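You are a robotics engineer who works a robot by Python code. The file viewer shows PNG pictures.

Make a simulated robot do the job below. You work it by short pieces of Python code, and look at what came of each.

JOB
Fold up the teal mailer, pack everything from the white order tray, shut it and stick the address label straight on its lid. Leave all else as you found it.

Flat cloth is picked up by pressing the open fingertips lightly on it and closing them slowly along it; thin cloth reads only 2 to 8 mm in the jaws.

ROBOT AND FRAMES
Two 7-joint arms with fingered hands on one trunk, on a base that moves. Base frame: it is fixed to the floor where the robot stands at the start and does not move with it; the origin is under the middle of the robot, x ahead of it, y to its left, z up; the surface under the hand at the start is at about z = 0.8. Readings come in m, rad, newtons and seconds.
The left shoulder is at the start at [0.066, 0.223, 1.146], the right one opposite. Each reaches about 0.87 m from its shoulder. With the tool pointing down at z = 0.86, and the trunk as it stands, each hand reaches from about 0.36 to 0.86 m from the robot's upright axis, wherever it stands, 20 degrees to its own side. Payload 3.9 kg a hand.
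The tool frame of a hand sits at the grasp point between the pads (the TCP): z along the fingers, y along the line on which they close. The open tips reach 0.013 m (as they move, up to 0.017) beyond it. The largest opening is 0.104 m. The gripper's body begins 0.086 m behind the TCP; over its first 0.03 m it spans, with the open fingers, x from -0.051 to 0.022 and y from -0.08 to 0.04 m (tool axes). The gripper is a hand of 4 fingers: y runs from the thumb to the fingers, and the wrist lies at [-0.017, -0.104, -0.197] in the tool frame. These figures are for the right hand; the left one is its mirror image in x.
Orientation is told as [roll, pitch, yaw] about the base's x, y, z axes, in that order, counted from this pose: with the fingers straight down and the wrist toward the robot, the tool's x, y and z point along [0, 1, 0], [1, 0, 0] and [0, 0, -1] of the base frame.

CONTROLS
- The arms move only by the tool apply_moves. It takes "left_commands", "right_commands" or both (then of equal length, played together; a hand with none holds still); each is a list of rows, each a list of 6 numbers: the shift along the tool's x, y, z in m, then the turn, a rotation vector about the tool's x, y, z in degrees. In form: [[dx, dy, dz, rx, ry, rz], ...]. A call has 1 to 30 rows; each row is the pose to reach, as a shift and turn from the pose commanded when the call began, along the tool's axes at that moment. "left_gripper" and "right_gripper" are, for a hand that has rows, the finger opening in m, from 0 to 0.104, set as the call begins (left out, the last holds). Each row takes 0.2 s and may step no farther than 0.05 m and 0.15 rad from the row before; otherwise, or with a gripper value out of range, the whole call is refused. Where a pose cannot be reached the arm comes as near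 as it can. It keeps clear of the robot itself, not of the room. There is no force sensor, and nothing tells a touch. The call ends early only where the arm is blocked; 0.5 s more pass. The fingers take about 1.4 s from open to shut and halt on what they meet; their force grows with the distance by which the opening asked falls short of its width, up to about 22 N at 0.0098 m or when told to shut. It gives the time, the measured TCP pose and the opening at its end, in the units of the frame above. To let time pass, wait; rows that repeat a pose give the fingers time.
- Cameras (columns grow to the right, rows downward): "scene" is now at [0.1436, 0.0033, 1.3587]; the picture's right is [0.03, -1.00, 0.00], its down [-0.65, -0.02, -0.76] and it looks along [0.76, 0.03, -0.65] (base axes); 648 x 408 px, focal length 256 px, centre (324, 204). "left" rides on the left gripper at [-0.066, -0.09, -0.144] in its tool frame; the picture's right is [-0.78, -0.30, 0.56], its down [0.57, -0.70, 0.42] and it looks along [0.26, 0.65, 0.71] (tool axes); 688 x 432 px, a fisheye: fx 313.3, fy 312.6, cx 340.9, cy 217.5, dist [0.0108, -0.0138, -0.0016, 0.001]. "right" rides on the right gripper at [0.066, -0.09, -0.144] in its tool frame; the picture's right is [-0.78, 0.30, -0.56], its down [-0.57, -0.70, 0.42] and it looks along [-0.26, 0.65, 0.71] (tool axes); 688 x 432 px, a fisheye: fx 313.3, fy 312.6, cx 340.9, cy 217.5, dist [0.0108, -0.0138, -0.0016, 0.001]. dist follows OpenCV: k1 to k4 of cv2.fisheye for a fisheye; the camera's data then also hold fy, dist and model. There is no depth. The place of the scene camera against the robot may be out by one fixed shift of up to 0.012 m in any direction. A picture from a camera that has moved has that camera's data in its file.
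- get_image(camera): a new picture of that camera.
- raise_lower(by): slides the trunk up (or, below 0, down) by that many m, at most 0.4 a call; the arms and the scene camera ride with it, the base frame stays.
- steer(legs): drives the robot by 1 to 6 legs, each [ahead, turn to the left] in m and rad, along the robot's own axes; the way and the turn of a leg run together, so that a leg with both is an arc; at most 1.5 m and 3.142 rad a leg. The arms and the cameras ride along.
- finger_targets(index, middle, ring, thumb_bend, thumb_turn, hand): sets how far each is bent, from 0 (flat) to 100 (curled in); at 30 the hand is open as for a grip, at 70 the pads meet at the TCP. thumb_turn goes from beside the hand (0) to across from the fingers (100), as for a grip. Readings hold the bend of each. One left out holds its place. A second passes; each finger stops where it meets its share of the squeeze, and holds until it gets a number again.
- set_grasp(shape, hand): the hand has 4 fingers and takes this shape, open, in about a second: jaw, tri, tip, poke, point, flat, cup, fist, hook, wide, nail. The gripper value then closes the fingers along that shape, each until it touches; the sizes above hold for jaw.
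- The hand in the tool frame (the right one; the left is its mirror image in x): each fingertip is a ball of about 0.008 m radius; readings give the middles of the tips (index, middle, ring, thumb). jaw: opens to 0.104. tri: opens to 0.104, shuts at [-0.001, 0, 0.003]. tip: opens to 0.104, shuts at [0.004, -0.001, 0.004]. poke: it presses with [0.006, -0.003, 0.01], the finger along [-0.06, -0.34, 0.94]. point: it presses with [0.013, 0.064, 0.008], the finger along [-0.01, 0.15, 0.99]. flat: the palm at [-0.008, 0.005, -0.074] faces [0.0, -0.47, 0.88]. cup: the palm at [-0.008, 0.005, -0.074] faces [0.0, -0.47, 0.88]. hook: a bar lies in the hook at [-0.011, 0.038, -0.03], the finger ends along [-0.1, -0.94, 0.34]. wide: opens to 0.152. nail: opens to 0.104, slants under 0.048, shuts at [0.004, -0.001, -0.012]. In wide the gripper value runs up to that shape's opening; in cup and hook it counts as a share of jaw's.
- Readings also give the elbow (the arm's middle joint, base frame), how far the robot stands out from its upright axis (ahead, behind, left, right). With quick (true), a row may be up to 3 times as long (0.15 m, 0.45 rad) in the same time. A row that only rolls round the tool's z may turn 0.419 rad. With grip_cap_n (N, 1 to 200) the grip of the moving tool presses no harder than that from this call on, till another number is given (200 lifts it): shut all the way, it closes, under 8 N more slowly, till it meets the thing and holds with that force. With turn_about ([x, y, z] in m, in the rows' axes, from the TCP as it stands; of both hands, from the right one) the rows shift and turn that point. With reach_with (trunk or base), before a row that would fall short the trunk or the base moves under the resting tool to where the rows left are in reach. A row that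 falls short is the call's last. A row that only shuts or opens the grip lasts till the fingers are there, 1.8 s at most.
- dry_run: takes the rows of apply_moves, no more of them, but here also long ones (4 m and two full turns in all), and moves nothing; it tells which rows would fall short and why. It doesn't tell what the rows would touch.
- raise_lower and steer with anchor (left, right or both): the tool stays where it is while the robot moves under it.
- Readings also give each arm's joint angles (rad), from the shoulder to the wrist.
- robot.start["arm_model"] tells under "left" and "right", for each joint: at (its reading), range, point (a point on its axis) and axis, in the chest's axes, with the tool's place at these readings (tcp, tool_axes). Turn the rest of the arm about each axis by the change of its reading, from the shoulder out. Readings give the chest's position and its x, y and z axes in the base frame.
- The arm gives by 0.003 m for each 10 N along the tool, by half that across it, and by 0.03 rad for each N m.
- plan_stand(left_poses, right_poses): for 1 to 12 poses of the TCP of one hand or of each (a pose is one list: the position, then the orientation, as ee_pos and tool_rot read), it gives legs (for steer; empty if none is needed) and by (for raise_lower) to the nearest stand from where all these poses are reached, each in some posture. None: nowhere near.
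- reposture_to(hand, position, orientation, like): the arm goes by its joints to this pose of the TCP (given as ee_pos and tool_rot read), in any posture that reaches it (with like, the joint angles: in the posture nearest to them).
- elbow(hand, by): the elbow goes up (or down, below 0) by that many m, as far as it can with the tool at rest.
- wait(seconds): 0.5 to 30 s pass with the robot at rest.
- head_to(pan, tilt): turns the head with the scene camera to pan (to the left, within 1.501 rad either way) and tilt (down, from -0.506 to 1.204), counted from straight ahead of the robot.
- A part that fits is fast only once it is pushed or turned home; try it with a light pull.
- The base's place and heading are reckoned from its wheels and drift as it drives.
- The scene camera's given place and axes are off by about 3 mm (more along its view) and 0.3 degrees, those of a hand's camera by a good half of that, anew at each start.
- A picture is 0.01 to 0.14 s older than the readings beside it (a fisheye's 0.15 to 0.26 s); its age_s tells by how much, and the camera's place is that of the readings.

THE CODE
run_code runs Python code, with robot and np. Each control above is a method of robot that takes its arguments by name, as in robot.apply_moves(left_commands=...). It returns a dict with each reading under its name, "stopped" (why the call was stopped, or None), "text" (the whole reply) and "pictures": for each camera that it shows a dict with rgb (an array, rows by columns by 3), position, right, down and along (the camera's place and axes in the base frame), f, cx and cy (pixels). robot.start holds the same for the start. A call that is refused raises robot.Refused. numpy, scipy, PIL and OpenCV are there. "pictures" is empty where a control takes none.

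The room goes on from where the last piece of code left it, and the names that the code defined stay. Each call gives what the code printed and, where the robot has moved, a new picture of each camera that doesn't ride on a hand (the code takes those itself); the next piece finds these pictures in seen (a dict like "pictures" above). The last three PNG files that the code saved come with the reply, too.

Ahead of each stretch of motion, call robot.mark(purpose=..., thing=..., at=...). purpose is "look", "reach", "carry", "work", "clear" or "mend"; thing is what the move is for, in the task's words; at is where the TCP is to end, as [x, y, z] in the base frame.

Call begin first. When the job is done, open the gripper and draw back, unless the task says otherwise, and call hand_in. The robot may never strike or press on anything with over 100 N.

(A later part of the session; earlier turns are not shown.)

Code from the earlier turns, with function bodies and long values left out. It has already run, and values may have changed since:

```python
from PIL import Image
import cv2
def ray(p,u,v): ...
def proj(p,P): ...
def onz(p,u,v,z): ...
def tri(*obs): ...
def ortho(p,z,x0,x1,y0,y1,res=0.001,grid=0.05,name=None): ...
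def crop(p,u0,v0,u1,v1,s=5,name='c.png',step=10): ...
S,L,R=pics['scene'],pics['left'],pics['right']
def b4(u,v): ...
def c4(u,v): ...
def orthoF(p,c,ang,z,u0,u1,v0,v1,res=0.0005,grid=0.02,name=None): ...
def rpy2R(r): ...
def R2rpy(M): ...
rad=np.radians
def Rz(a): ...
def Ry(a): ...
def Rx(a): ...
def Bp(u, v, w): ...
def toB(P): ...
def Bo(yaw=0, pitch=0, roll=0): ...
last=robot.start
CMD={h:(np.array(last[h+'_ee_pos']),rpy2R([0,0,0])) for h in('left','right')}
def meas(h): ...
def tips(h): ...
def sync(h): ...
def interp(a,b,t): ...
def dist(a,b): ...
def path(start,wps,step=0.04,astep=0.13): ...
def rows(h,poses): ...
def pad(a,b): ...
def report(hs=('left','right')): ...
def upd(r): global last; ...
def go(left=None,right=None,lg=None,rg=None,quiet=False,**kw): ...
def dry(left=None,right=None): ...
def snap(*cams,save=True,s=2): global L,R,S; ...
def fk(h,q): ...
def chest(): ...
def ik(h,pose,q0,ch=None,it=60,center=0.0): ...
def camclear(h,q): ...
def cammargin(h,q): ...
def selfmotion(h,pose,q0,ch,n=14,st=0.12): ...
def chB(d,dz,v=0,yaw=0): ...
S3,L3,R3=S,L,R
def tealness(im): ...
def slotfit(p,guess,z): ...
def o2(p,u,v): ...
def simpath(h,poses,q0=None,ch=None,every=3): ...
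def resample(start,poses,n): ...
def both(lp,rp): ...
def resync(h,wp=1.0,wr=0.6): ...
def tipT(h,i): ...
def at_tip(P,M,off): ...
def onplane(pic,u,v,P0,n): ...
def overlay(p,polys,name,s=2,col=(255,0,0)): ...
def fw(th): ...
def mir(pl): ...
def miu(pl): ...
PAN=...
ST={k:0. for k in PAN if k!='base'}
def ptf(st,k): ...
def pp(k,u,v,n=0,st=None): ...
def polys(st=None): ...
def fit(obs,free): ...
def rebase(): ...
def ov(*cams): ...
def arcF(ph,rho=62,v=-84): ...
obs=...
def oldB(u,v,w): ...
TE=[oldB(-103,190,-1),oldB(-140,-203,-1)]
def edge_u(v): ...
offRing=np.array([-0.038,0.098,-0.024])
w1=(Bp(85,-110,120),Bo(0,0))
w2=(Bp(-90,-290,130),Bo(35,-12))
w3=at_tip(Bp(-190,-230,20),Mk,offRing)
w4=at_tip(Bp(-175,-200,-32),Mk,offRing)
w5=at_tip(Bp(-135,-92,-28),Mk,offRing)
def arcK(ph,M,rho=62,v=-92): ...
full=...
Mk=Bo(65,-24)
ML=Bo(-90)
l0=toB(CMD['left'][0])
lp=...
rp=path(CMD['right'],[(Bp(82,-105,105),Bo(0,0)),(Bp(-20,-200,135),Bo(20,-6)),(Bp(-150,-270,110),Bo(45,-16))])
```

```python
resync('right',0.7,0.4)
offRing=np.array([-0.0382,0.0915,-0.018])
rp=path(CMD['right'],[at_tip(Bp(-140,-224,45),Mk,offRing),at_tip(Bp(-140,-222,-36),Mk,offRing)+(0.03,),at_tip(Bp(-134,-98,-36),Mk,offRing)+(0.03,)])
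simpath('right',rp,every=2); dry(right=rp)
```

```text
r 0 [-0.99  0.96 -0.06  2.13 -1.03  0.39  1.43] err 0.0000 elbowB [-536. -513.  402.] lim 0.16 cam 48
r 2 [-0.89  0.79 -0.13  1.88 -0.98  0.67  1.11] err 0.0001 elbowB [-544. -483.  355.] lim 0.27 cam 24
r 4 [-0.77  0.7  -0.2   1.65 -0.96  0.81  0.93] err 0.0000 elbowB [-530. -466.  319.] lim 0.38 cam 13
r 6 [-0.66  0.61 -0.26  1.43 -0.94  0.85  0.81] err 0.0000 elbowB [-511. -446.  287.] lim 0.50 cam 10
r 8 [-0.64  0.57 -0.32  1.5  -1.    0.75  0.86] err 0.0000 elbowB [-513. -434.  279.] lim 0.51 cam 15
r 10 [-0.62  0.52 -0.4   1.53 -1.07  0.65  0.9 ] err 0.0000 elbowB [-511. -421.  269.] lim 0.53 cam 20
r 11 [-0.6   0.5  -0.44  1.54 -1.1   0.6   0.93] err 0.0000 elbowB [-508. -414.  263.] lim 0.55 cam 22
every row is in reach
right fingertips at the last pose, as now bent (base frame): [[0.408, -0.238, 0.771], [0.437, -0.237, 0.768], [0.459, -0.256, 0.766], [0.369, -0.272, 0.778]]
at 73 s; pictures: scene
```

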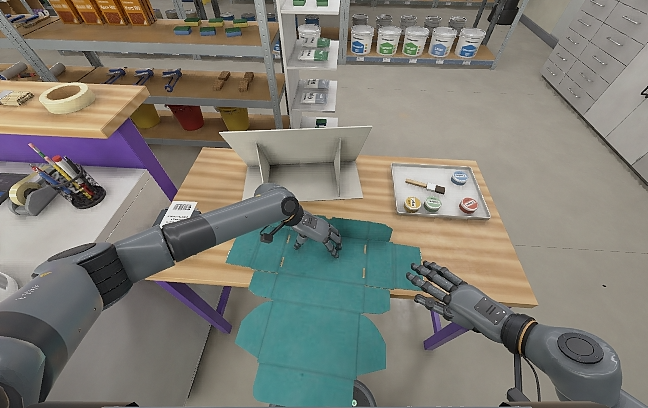

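```python
go(right=rp)
snap('right',save=False); Ra=R
def arcK(ph,M,rho=60,v=-98): return at_tip(Bp(-73.4-rho*np.cos(rad(ph)),v,rho*np.sin(rad(ph))),M,offRing)
robot.mark(purpose='work',thing='back wall of the teal mailer',at=arcK(40,Mk)[0].tolist())
go(right=[at_tip(Bp(-134,-98,w),Mk,offRing) for w in(-26,-18,-10)]+[arcK(p,Mk) for p in(0,8,16,24,32,40)]); report(['left'])
snap('right','left',save=False); ST['K']=48; ov('right','left'); overlay(Ra,[],'a.png')
```

```text
right tcpB [-199.5 -150.1  -92.7] errB [ 1.4  0.9 -3. ] aerr [-0.1 -0.1 -0.1] gap 0.0 flat bend [4.0, 0.0, 0.0, 70.0, 1.0]
   tipsB [[-181.7, -74.6, -39.9], [-151.1, -74.0, -31.8], [-131.4, -95.1, -31.6], [-223.4, -103.9, -27.0]] q [-0.59, 0.499, -0.454, 1.531, -1.08, 0.59, 0.906]
right tcpB [-187.2 -149.9  -16.9] errB [-1.   1.1 -1.8] aerr [-0.3 -0.1 -0.1] gap 0.0 flat bend [2.0, 0.0, 2.0, 70.0, 1.0]
   tipsB [[-170.1, -74.3, 38.3], [-139.9, -74.1, 43.8], [-119.6, -95.2, 42.0], [-211.1, -103.6, 48.7]] q [-0.634, 0.695, -0.457, 1.815, -1.157, 0.489, 1.173]
left tcpB [12.5 22.4 13.1] errB [ 0.5 -2.6  8.1] aerr [-1.3 -1.1  0.2] gap 0.1033 jaw bend [30.0, 30.0, 30.0, 29.0, 97.0]
   tipsB [[0.5, -36.3, 11.0], [24.0, -37.6, 12.2], [47.1, -37.4, 14.2], [12.1, 81.8, 11.1]] q [0.723, 0.632, -1.089, 1.532, 1.494, -0.934, -0.988]
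at 80 s; pictures: scene, right.png, left.png, a.png
```

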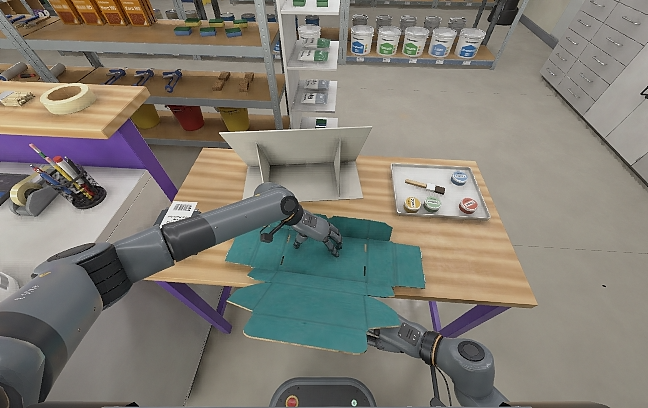

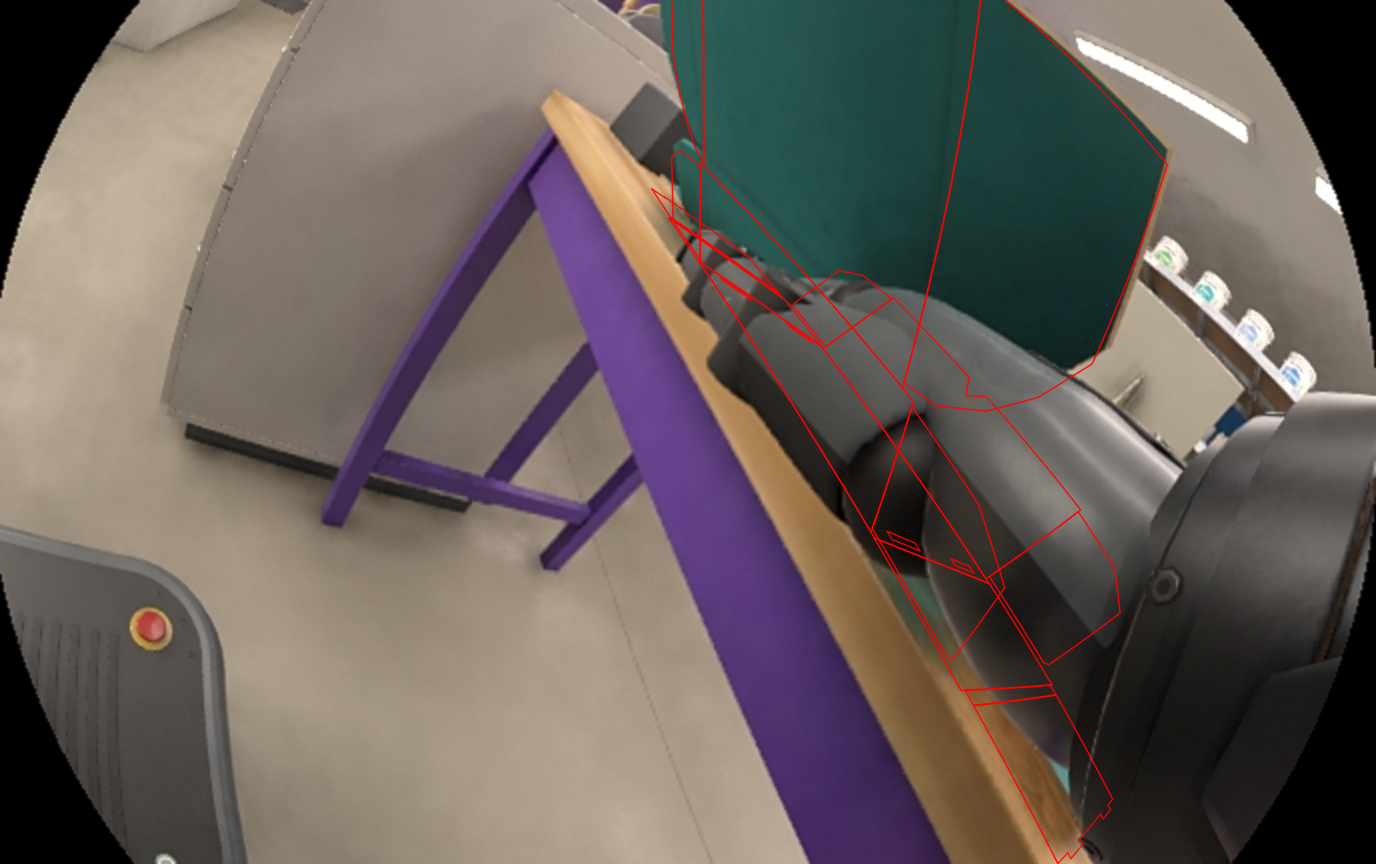

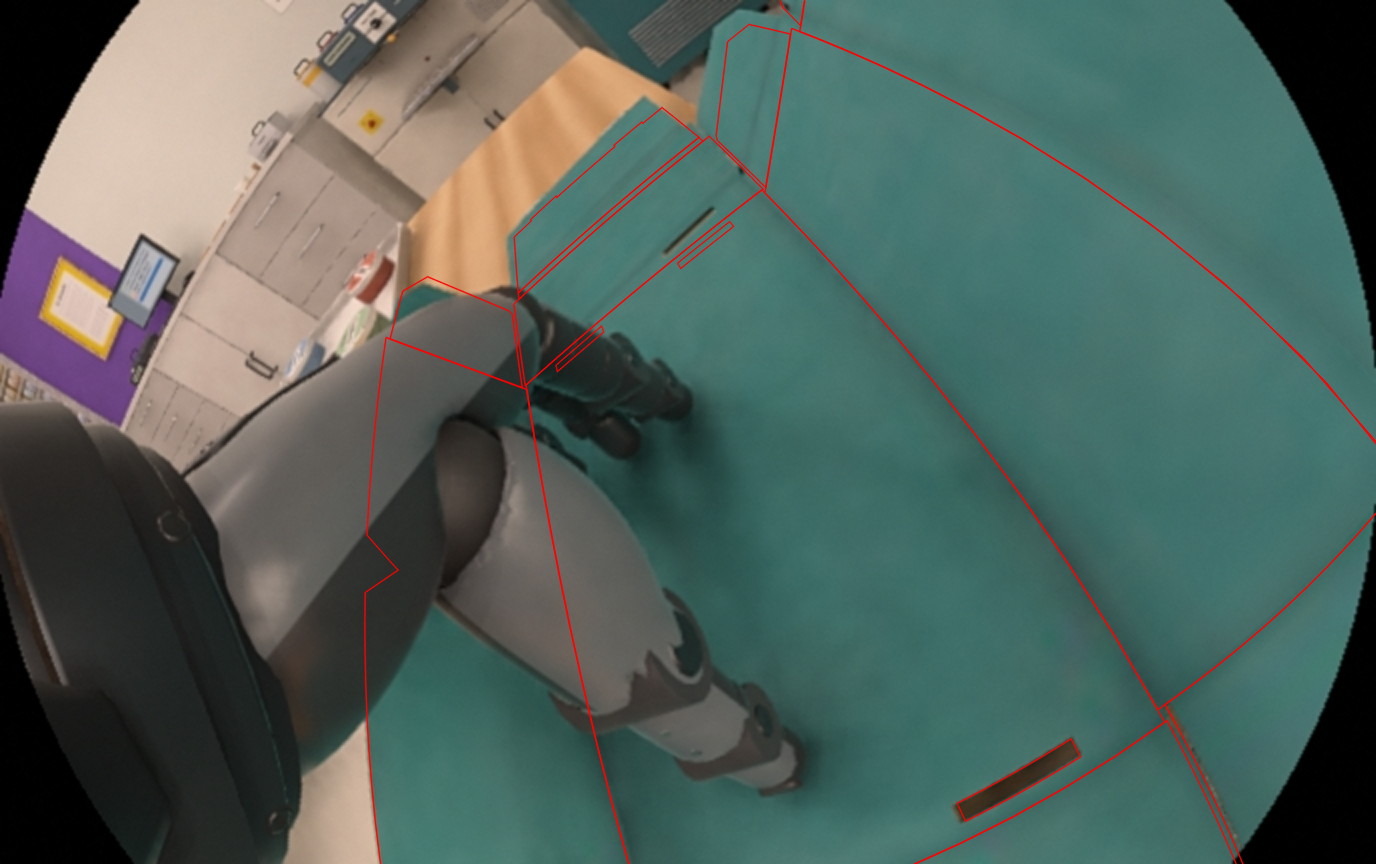

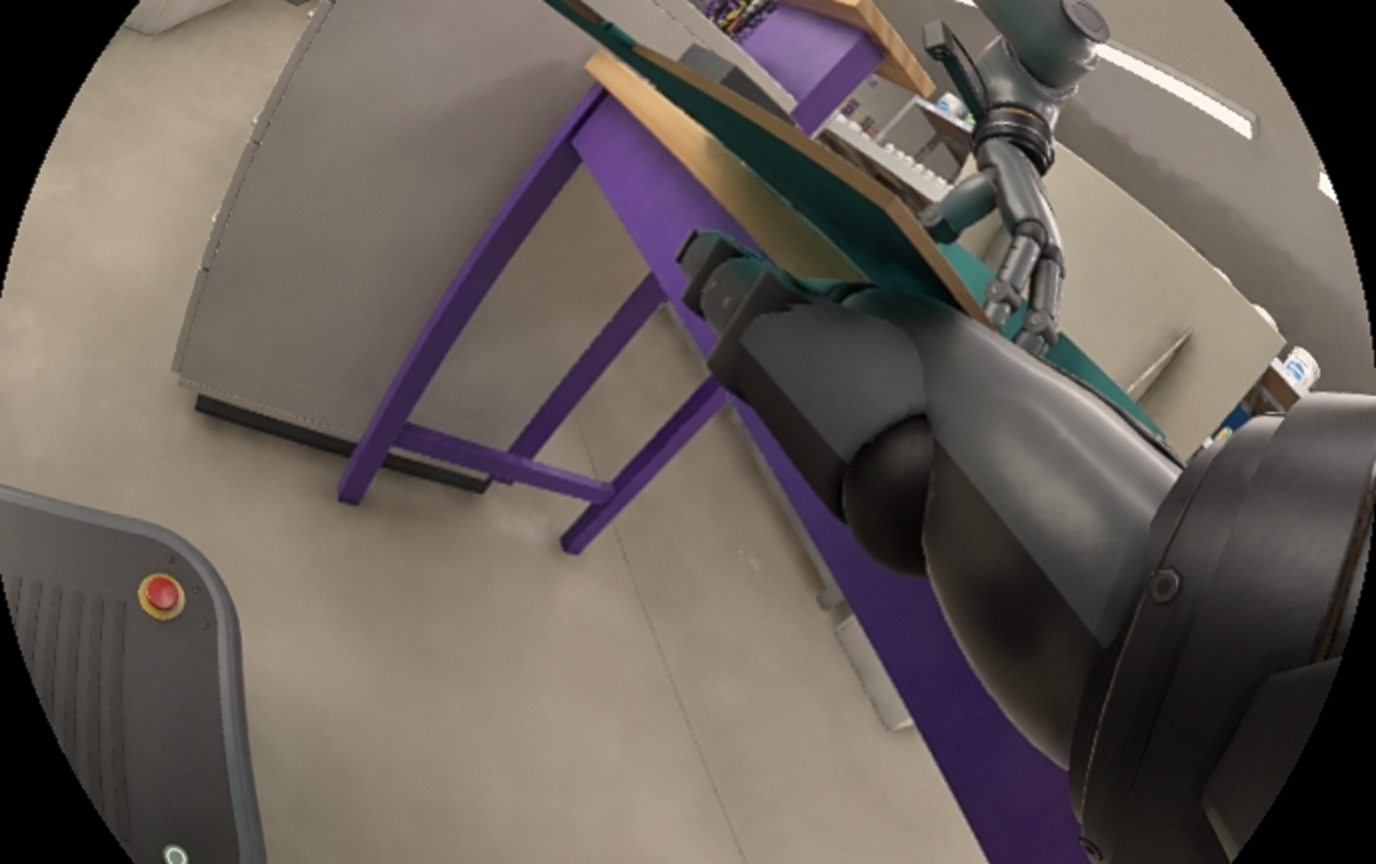

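```python
def caps(h,q,ch=None,fing=None):
    cp,cM=ch or chest(); p,M,pts,axs=fk(h,q); sg=1 if h=='right' else -1
    W=lambda x: toB(cM@x+cp); T=lambda x,y,z: W(p+M@np.array([x*sg,y,z]))
    a=axs[4]*np.sign(axs[4]@(pts[3]-pts[5])); hub=pts[4]+a*((pts[5]-pts[4])@a)
    ax7=axs[6]*np.sign(axs[6]@(p-pts[5]))
    C={'fore':(W(pts[4]),W(hub+a*0.06),45),'hub':(W(hub+a*0.06),W(hub),38),'elb':(W(pts[3]),W(pts[4]),55),'upper':(W(pts[2]),W(pts[3]),60),
       'wrist':(W(pts[5]-ax7*0.02),W(pts[5]+ax7*0.06),45),'cam':(T(0.068,-0.095,-0.15),T(0.072,-0.105,-0.162),20),'mount':(T(0.07,-0.1,-0.16),T(0.0,-0.075,-0.15),12),
       'palmI':(T(0.005,-0.04,-0.115),T(0.008,0.025,-0.078),18),'palmR':(T(-0.03,-0.04,-0.115),T(-0.033,0.025,-0.075),18)}
    return C
def segd(P,a,b):
    d=b-a; t=np.clip(((P-a)@d)/max(d@d,1e-9),0,1); return np.linalg.norm(P-a-np.outer(t,d),axis=1)
from matplotlib.path import Path as MPath
def pansamples(k):
    pl=np.array(PAN[k][3],float); out=[a+(b-a)*t for a,b in zip(pl,np.roll(pl,-1,0)) for t in np.linspace(0,1,max(2,int(np.linalg.norm(b-a)/8)))]
    lo,hi=pl.min(0),pl.max(0); g=np.array([(x,y) for x in np.arange(lo[0],hi[0],10) for y in np.arange(lo[1],hi[1],10)])
    ins=np.array([cv2.pointPolygonTest(pl.astype(np.float32),(float(x),float(y)),False)>0 for x,y in g])
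    P=np.vstack([out,g[ins]]) if ins.any() else np.array(out); return np.c_[P,np.zeros(len(P))]
PS={k:pansamples(k) for k in PAN}
def clearB(h,q,st=None,keys=None,ch=None,top=3):
    C=caps(h,q,ch); out=[]
    for k in keys or PAN:
        M,t=ptf(st or ST,k); P=PS[k]@M.T+t
        for n,(a,b,r) in C.items(): out.append((round(float(segd(P,a,b).min()-r)),n,k))
    return sorted(out)[:top]
for K in (70,76,82,90): print(K,clearB('left',last['left_joint angles'],dict(ST,K=K),['lid','T','DL','KL']))
```

```text
Traceback (most recent call last):
  File "code43", line 13, in <module>
    from matplotlib.path import Path as MPath
ModuleNotFoundError: No module named 'matplotlib'
at 80 s; pictures: none, as the robot has not moved
```

```python
def pansamples(k):
    pl=np.array(PAN[k][3],float); out=[a+(b-a)*t for a,b in zip(pl,np.roll(pl,-1,0)) for t in np.linspace(0,1,max(2,int(np.linalg.norm(b-a)/8)))]
    lo,hi=pl.min(0),pl.max(0); g=np.array([(x,y) for x in np.arange(lo[0],hi[0],10) for y in np.arange(lo[1],hi[1],10)])
    ins=np.array([cv2.pointPolygonTest(pl.astype(np.float32),(float(x),float(y)),False)>0 for x,y in g])
    P=np.vstack([out,g[ins]]) if ins.any() else np.array(out); return np.c_[P,np.zeros(len(P))]
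PS={k:pansamples(k) for k in PAN}
def clearB(h,q,st=None,keys=None,ch=None,top=3):
    C=caps(h,q,ch); out=[]
    for k in keys or PAN:
        M,t=ptf(st or ST,k); P=PS[k]@M.T+t
        for n,(a,b,r) in C.items(): out.append((round(float(segd(P,a,b).min()-r)),n,k))
    return sorted(out)[:top]
for K in (70,76,82,90): print(K,clearB('left',last['left_joint angles'],dict(ST,K=K),['lid','T','DL','KL']))
def drawcaps(p,name,s=2):
    im=np.ascontiguousarray(cv2.resize(p['rgb'],None,fx=s,fy=s,interpolation=cv2.INTER_CUBIC))
    for hh in('left','right'):
        for n,(a,b,r) in caps(hh,last[hh+'_joint angles']).items():
            for t in np.linspace(0,1,4):
                P=Bp(*(a+(b-a)*t)); z=(P-p['position'])@p['along']
                if z>0.1: cv2.circle(im,tuple(((proj(p,P)+.5)*s).astype(int).tolist()),int(s*p['f']*r/1000/z),(255,255,0),1)
    Image.fromarray(im).save(name)
snap('scene',save=False); drawcaps(S,'a.png')
pf=(Bp(8,222,10),Bo(-90)); q,e,el=ik('left',pf,last['left_joint angles']); print(q.round(2),cammargin('left',q))
for K in (76,90,105,120,138): print(K,clearB('left',q,dict(ST,K=K),['lid','T','DL','KL']))
print('dispenser',[toB(onz(*o2(S3,u,v),0.875)).round(0) for u,v in[(289,481),(378,481),(400,420),(327,417)]])
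```

```text
70 [(52, 'cam', 'DL'), (52, 'fore', 'DL'), (53, 'cam', 'lid')]
76 [(35, 'cam', 'DL'), (37, 'cam', 'lid'), (37, 'fore', 'DL')]
82 [(18, 'cam', 'DL'), (19, 'fore', 'T'), (21, 'cam', 'lid')]
90 [(-7, 'fore', 'T'), (-6, 'cam', 'DL'), (0, 'cam', 'lid')]
[ 0.65  0.9  -0.94  1.39  1.79 -1.11 -1.43] 38.40002434653625
76 [(75, 'palmI', 'KL'), (89, 'palmI', 'DL'), (107, 'palmI', 'lid')]
90 [(62, 'palmI', 'KL'), (66, 'palmI', 'DL'), (93, 'palmI', 'lid')]
105 [(40, 'palmI', 'DL'), (48, 'palmI', 'KL'), (75, 'palmR', 'DL')]
120 [(17, 'palmI', 'DL'), (39, 'palmI', 'KL'), (41, 'palmR', 'DL')]
138 [(5, 'palmR', 'DL'), (15, 'palmI', 'DL'), (38, 'palmI', 'KL')]
dispenser [array([-63., 491.,  72.]), array([-45., 371.,  72.]), array([ 59., 388.,  72.]), array([ 48., 499.,  72.])]
at 82 s; pictures: a.png
```

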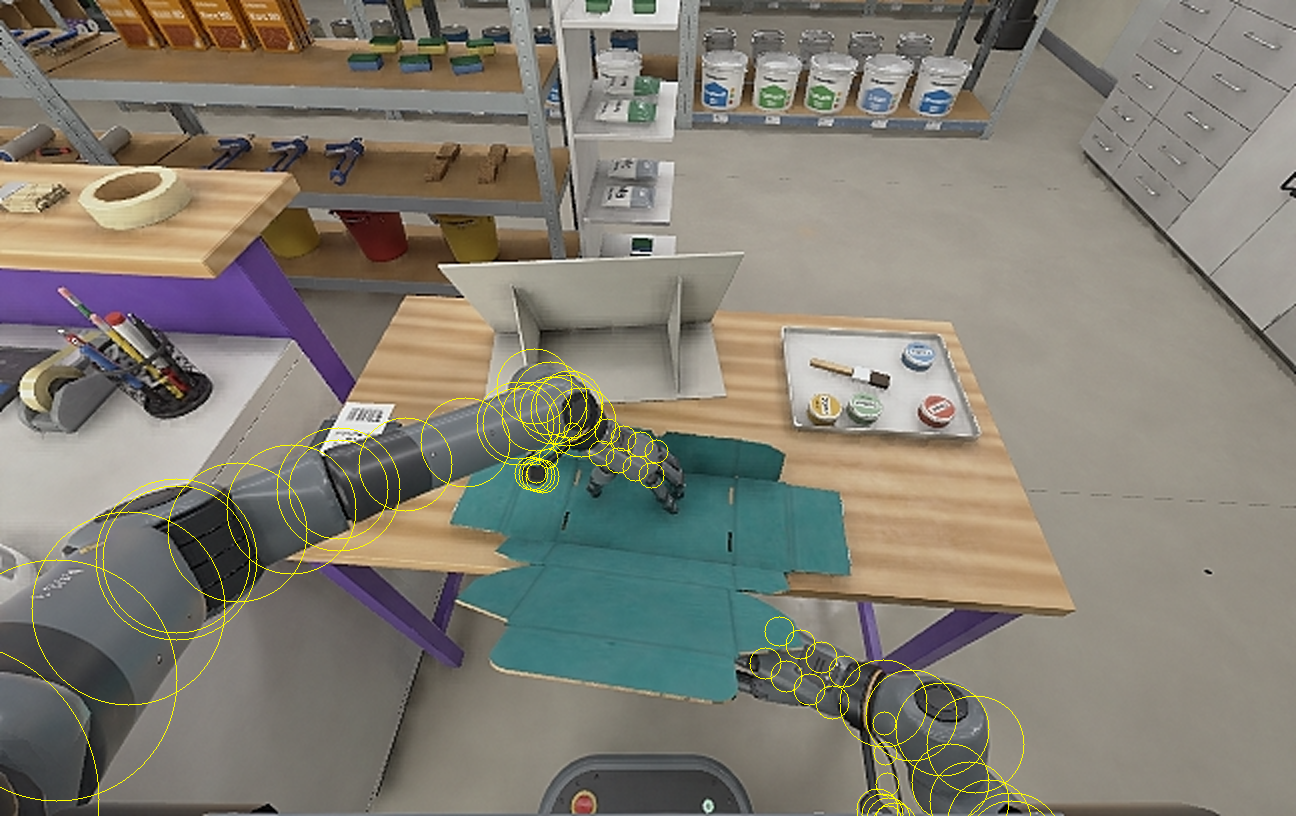

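```python
offRing=tipT('right',2); print(offRing); offRing=np.array([-0.0385,0.093,-0.02])
robot.mark(purpose='work',thing='back wall of the teal mailer',at=arcK(75,Mk)[0].tolist())
M2=Bo(52,-24)
rp=[arcK(p,Mk) for p in(48,56,63,69,74,75,62,46,32)]+path(arcK(32,Mk),[arcK(22,Mk,62,-80),arcK(22,M2,62,80)])
go(right=rp)
robot.mark(purpose='reach',thing='left side wall of the teal mailer, to hold it down',at=Bp(12,234,5).tolist())
lp=path(CMD['left'],[(Bp(12,28,26),ML,0.02),(Bp(12,228,28),ML),(Bp(12,234,13),ML,0.012),(Bp(12,234,5),ML,0.004)])
go(left=lp,lg=0.066)
snap('right','left',save=False); ST['K']=41; ov('right','left')
```

```text
[-0.0382  0.0953 -0.0224]
right tcpB [-208.2   42.5  -34. ] errB [ 0.4 -0.6 -1.1] aerr [-0.1  0.1  0.1] gap 0.0 flat bend [1.0, 0.0, 1.0, 70.0, 1.0]
   tipsB [[-173.6, 112.8, 23.2], [-145.1, 105.6, 26.9], [-130.1, 81.5, 23.9], [-221.0, 92.8, 31.8]] q [-0.386, 0.417, -0.976, 1.67, -1.319, -0.178, 1.326]
left tcpB [ 11.3 232.2  10.8] errB [-0.7 -1.8  5.8] aerr [-0.5 -0.4 -0.2] gap 0.0671 jaw bend [44.0, 45.0, 45.0, 44.0, 99.0]
   tipsB [[-0.1, 191.4, 7.4], [22.2, 190.9, 8.5], [44.4, 191.2, 11.9], [11.4, 274.4, 6.8]] q [0.635, 0.883, -0.897, 1.353, 1.791, -1.143, -1.473]
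at 89 s; pictures: scene, right.png, left.png
```

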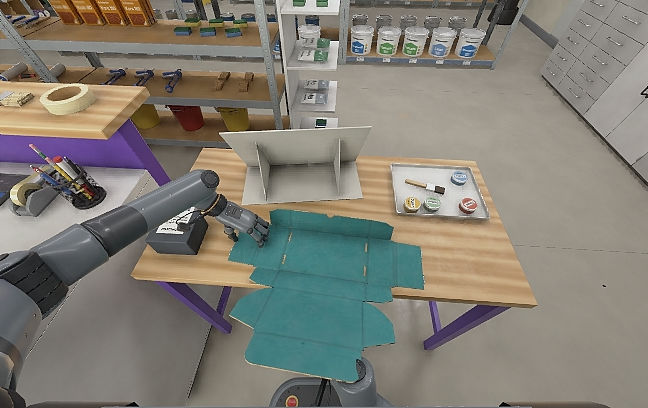

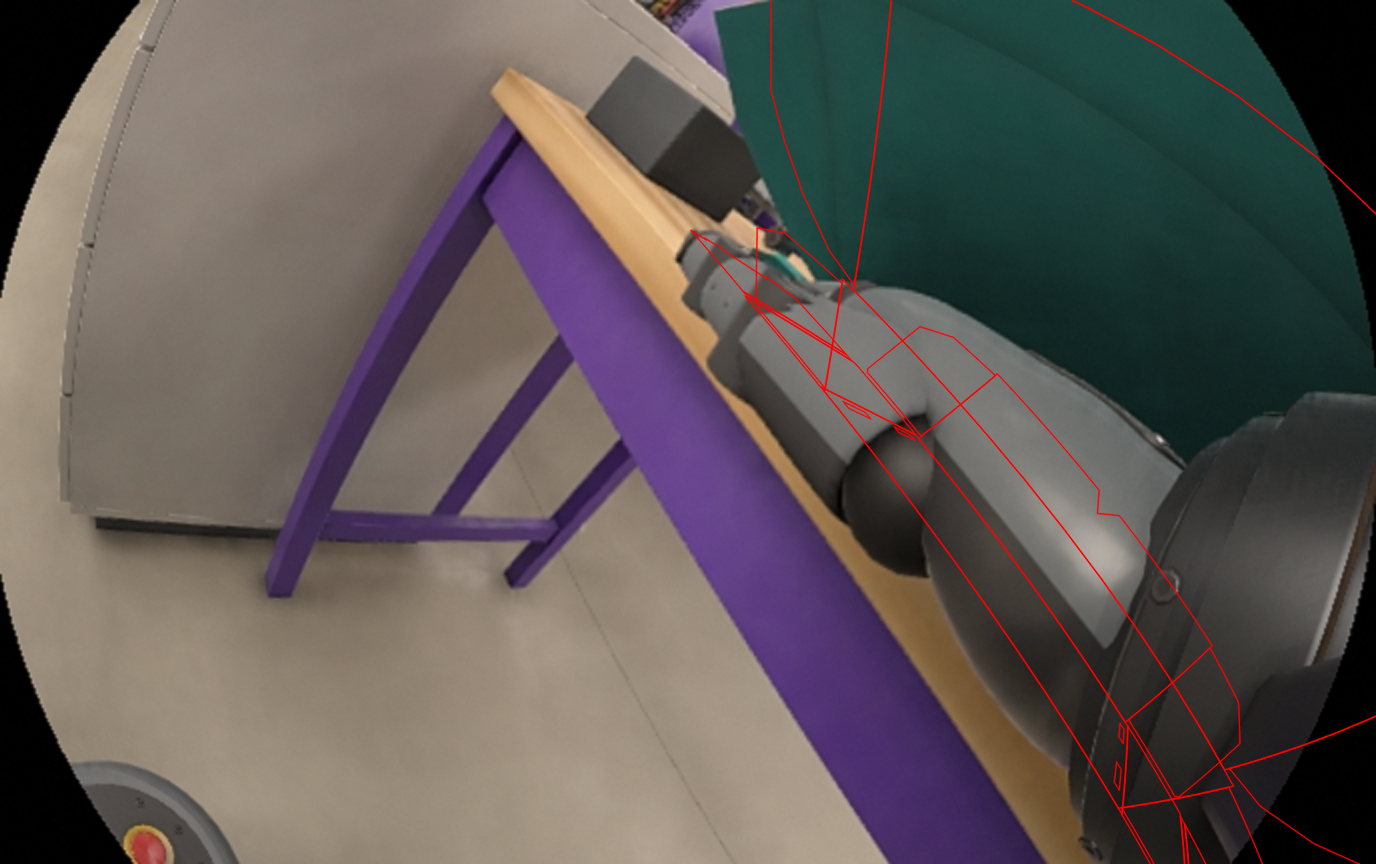

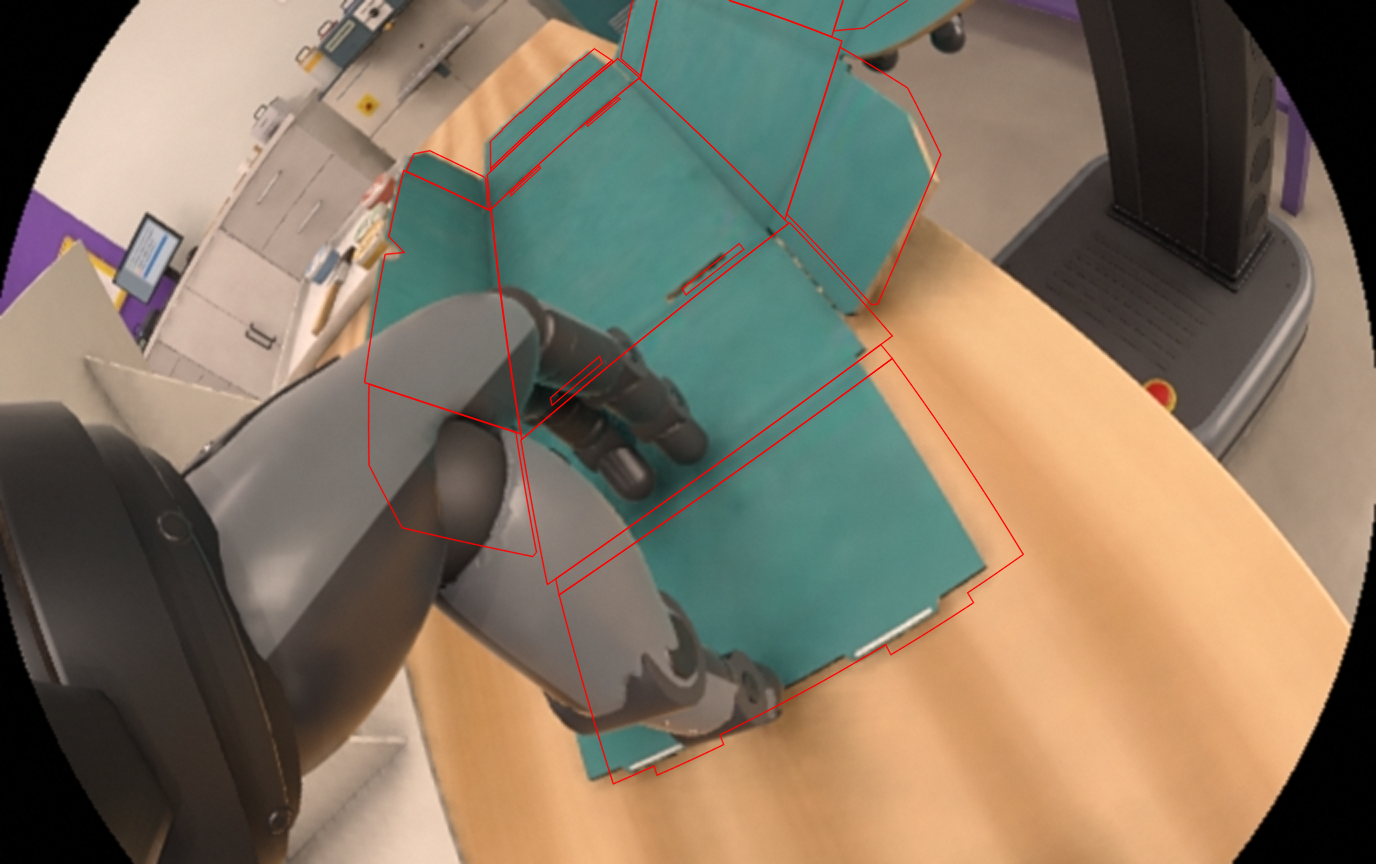

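```python
snap('scene',save=False)
obs=[(L,(697,277),'base',(-38,117.5)),(L,(987,566),'CL',(-66.5,280)),(L,(589,780),'CL',(66.5,280)),(L,(866,350),'AL',(-74,201)),(L,(768,229),'base',(-74,122)),(L,(938,178),'KL',(-130,189.5)),(L,(849,70),'K',(-148.5,121)),(S,(733,543),'base',(-38,-117.5)),(S,(734,494),'base',(38,-117.5)),(S,(849,579),'CR',(-66.5,-280)),(S,(843,491),'CR',(66.5,-280))]
fit(obs,['du','dv','da','K']); rebase(); ov('scene','left')
print(toB(tips('left')).round(0), toB(tips('right')).round(0),toB(CMD['left'][0]))
```

```text
{'du': 8.3, 'dv': -2.9, 'da': -0.2, 'K': 30.0} res [1.7 0.3 1.6 1.4 0.6 0.3 3.  0.7 0.5 1.3 0.9]
{'c': array([ 0.58864864, -0.14444874]), 'a': 6.5078359938001515, 'z': 0.8035}
[[ -9. 194.   7.]
 [ 13. 194.   8.]
 [ 36. 194.  12.]
 [  2. 277.   7.]] [[-183.  115.   23.]
 [-154.  108.   27.]
 [-139.   83.   24.]
 [-230.   94.   31.]] [  3.01972403 236.9061037    5.        ]
at 89 s; pictures: scene.png, left.png
```

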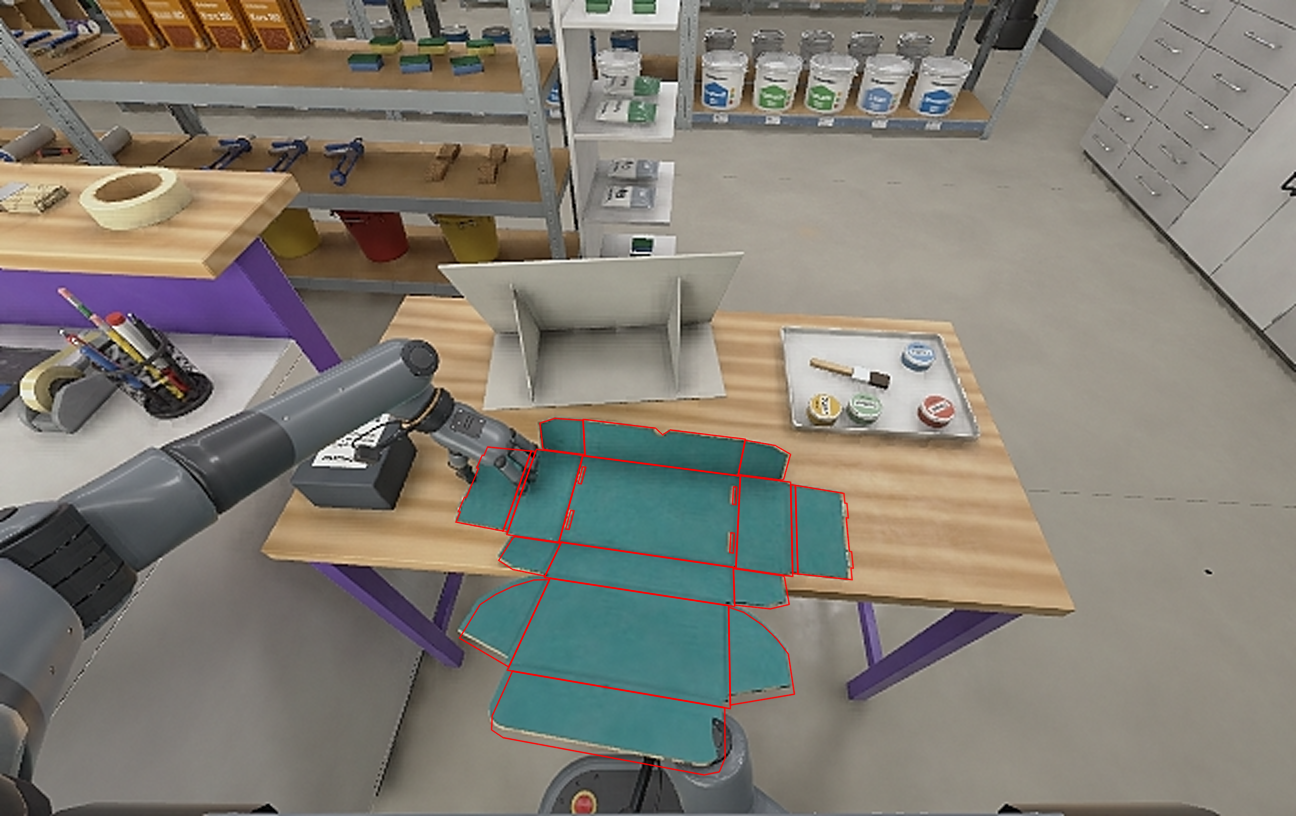

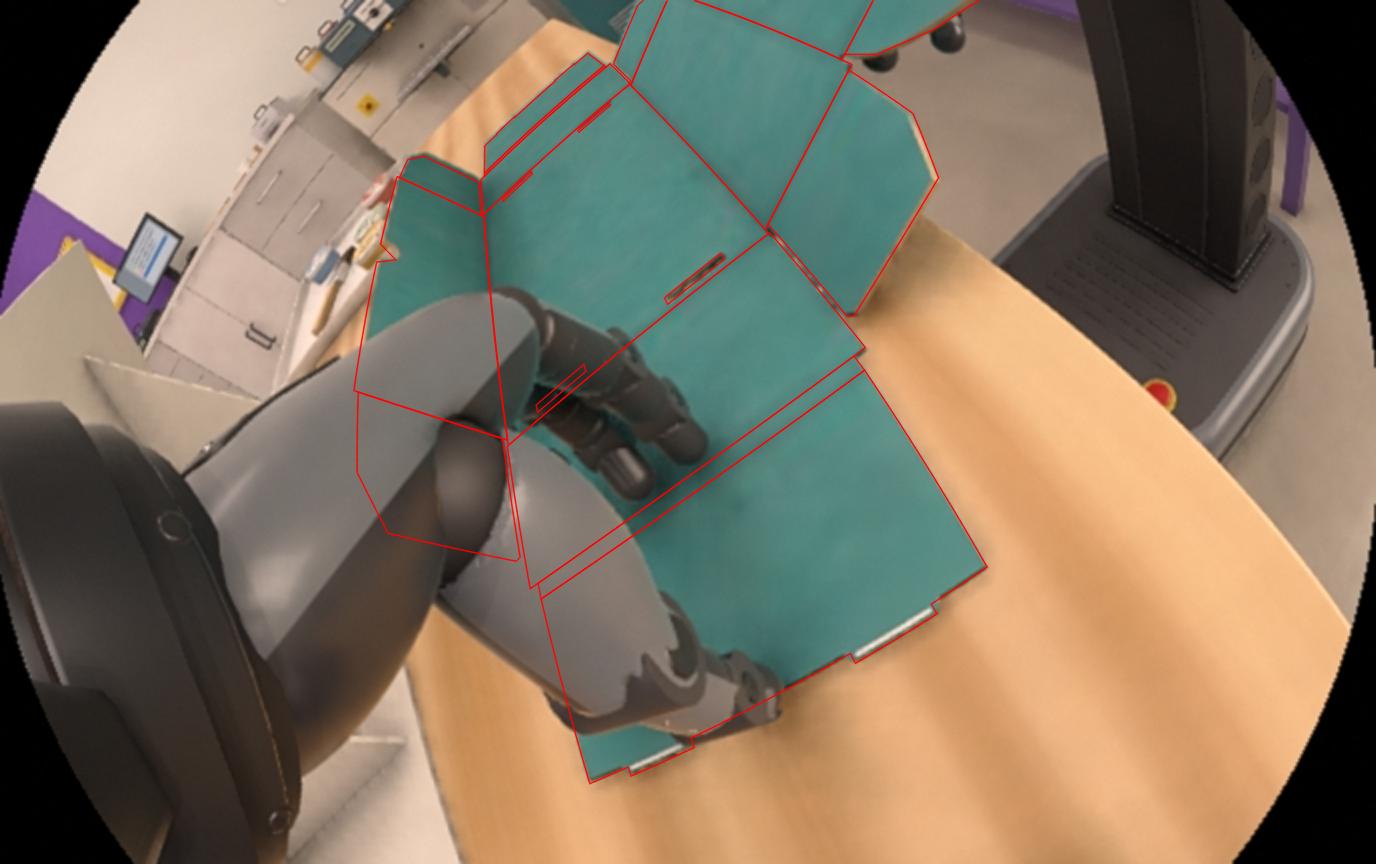

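```python
offRing=tipT('right',2)
def MK(ph): t=np.clip((ph-30)/90,0,1); return Bo(52-6*t,-24+12*t)
robot.mark(purpose='work',thing='back wall of the teal mailer',at=arcK(128,MK(128),60,92)[0].tolist())
rp=[arcK(p,MK(p),60,92) for p in(26,34,43,52,61,70,78,86,94,100)]
simpath('right',rp+[arcK(128,MK(128),60,92)],every=3)
go(left=[(CMD['left'][0]+[0,0,-0.001],CMD['left'][1])],right=rp)
snap('scene','left',save=False); ST['K']=106; ov('scene','left')
```

```text
r 0 [-0.33  0.41 -1.01  1.66 -1.23 -0.22  1.28] err 0.0000 elbowB [-454. -378.  223.] lim 0.81 cam 40
r 3 [-0.18  0.5  -1.16  1.8  -0.87 -0.46  1.08] err 0.0000 elbowB [-410. -396.  223.] lim 0.72 cam 30
r 6 [-0.07  0.52 -1.21  1.88 -0.65 -0.62  0.98] err 0.0000 elbowB [-376. -397.  222.] lim 0.64 cam 24
r 9 [ 0.    0.51 -1.22  1.9  -0.51 -0.72  0.92] err 0.0000 elbowB [-353. -392.  221.] lim 0.62 cam 21
r 10 [ 0.07  0.49 -1.21  1.85 -0.4  -0.76  0.89] err 0.0000 elbowB [-333. -382.  220.] lim 0.66 cam 20
left tcpB [  4.5 234.7  10.6] errB [ 1.5 -2.3  6.6] aerr [-0.8 -0.9  0.1] gap 0.0665 jaw bend [46.0, 44.0, 45.0, 44.0, 99.0]
   tipsB [[-5.7, 195.7, 7.3], [15.9, 192.4, 7.6], [38.0, 193.9, 12.2], [4.2, 276.8, 6.3]] q [0.634, 0.881, -0.892, 1.351, 1.792, -1.136, -1.477]
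right tcpB [-149.8   53.2   12.5] errB [-0.2 -0.4 -1.9] aerr [-0.1 -0.1  0.4] gap 0.0 flat bend [1.0, 0.0, 0.0, 70.0, 1.0]
   tipsB [[-104.6, 126.8, 56.6], [-76.4, 117.8, 58.4], [-60.9, 94.1, 65.0], [-152.1, 111.9, 72.2]] q [-0.003, 0.511, -1.213, 1.892, -0.508, -0.71, 0.909]
at 92 s; pictures: scene, scene.png, left.png
```

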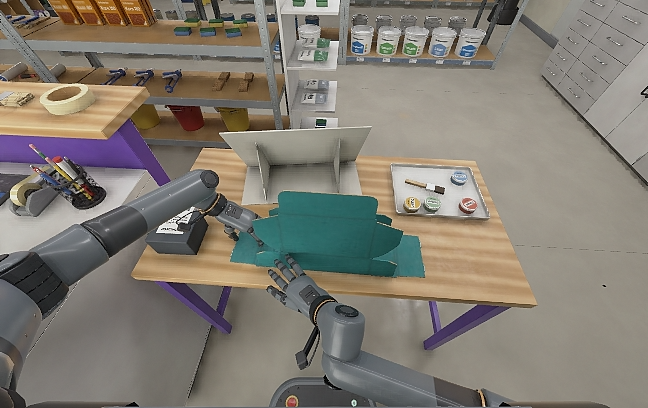

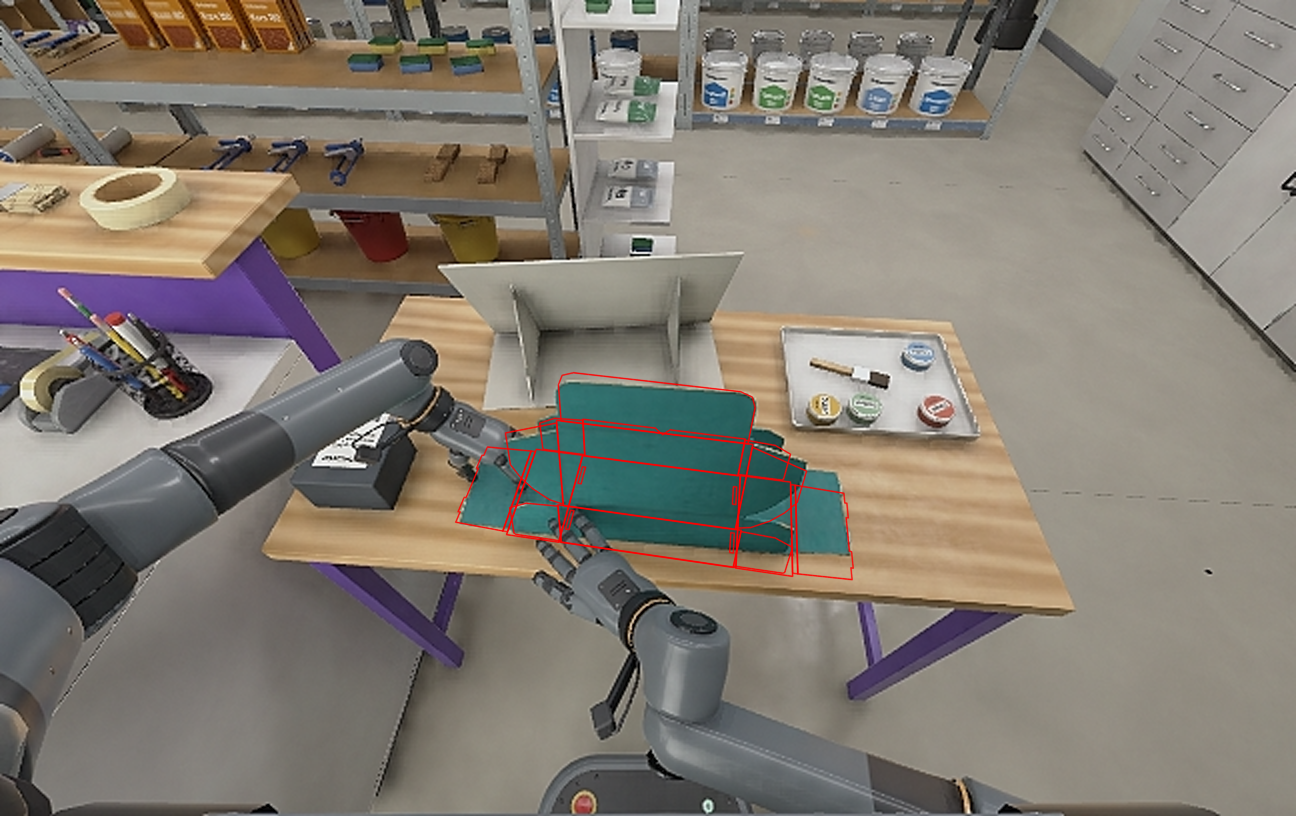

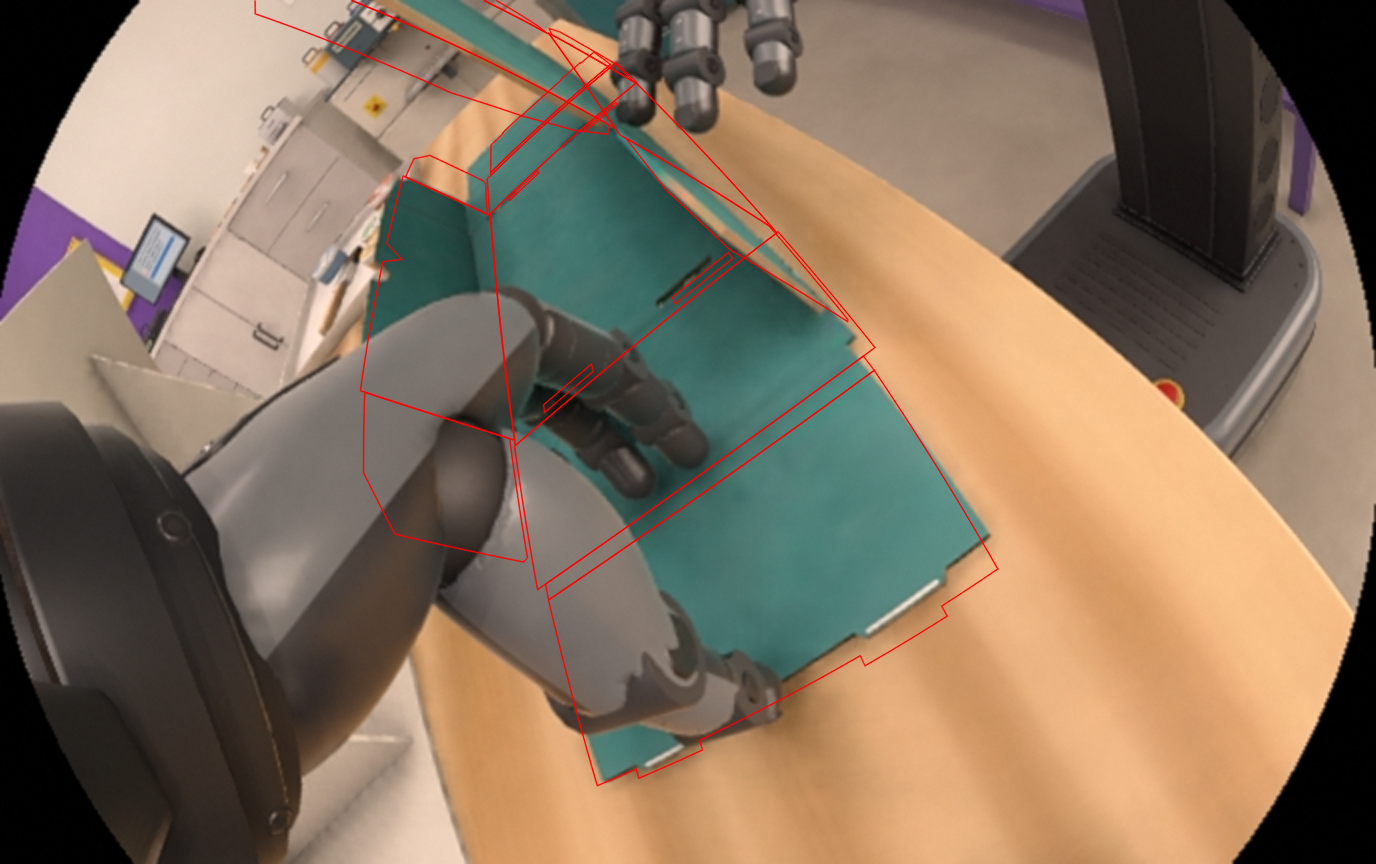

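```python
ST['K']=100
obs=[(L,(684,281),'base',(-38,117.5)),(L,(991,535),'CL',(-66.5,280)),(L,(603,780),'CL',(66.5,280)),(L,(854,341),'AL',(-74,201)),(S,(850,554),'CR',(-66.5,-280)),(S,(838,471),'CR',(66.5,-280)),(S,(460,524),'CL',(-66.5,280)),(S,(806,459),'DR',(-261,-179)),(S,(512,432),'DL',(-261,179)),(S,(655,387),'T',(-358,0))]
fit(obs,['du','dv','da','K']); rebase(); ov('scene','left')
print(toB(tips('left')).round(0), toB(tips('right')).round(0))
```

```text
{'du': 15.8, 'dv': -3.1, 'da': 3.8, 'K': 101.9} res [0.9 0.7 2.2 2.7 2.2 1.1 0.1 2.4 2.8 2.6]
{'c': array([ 0.6047373, -0.1457557]), 'a': 10.340668661821995, 'z': 0.8035}
[[ -8. 200.   7.]
 [ 13. 195.   8.]
 [ 35. 195.  12.]
 [  7. 280.   6.]] [[-112.  138.   57.]
 [ -84.  127.   58.]
 [ -70.  102.   65.]
 [-160.  126.   72.]]
at 92 s; pictures: scene.png, left.png
```

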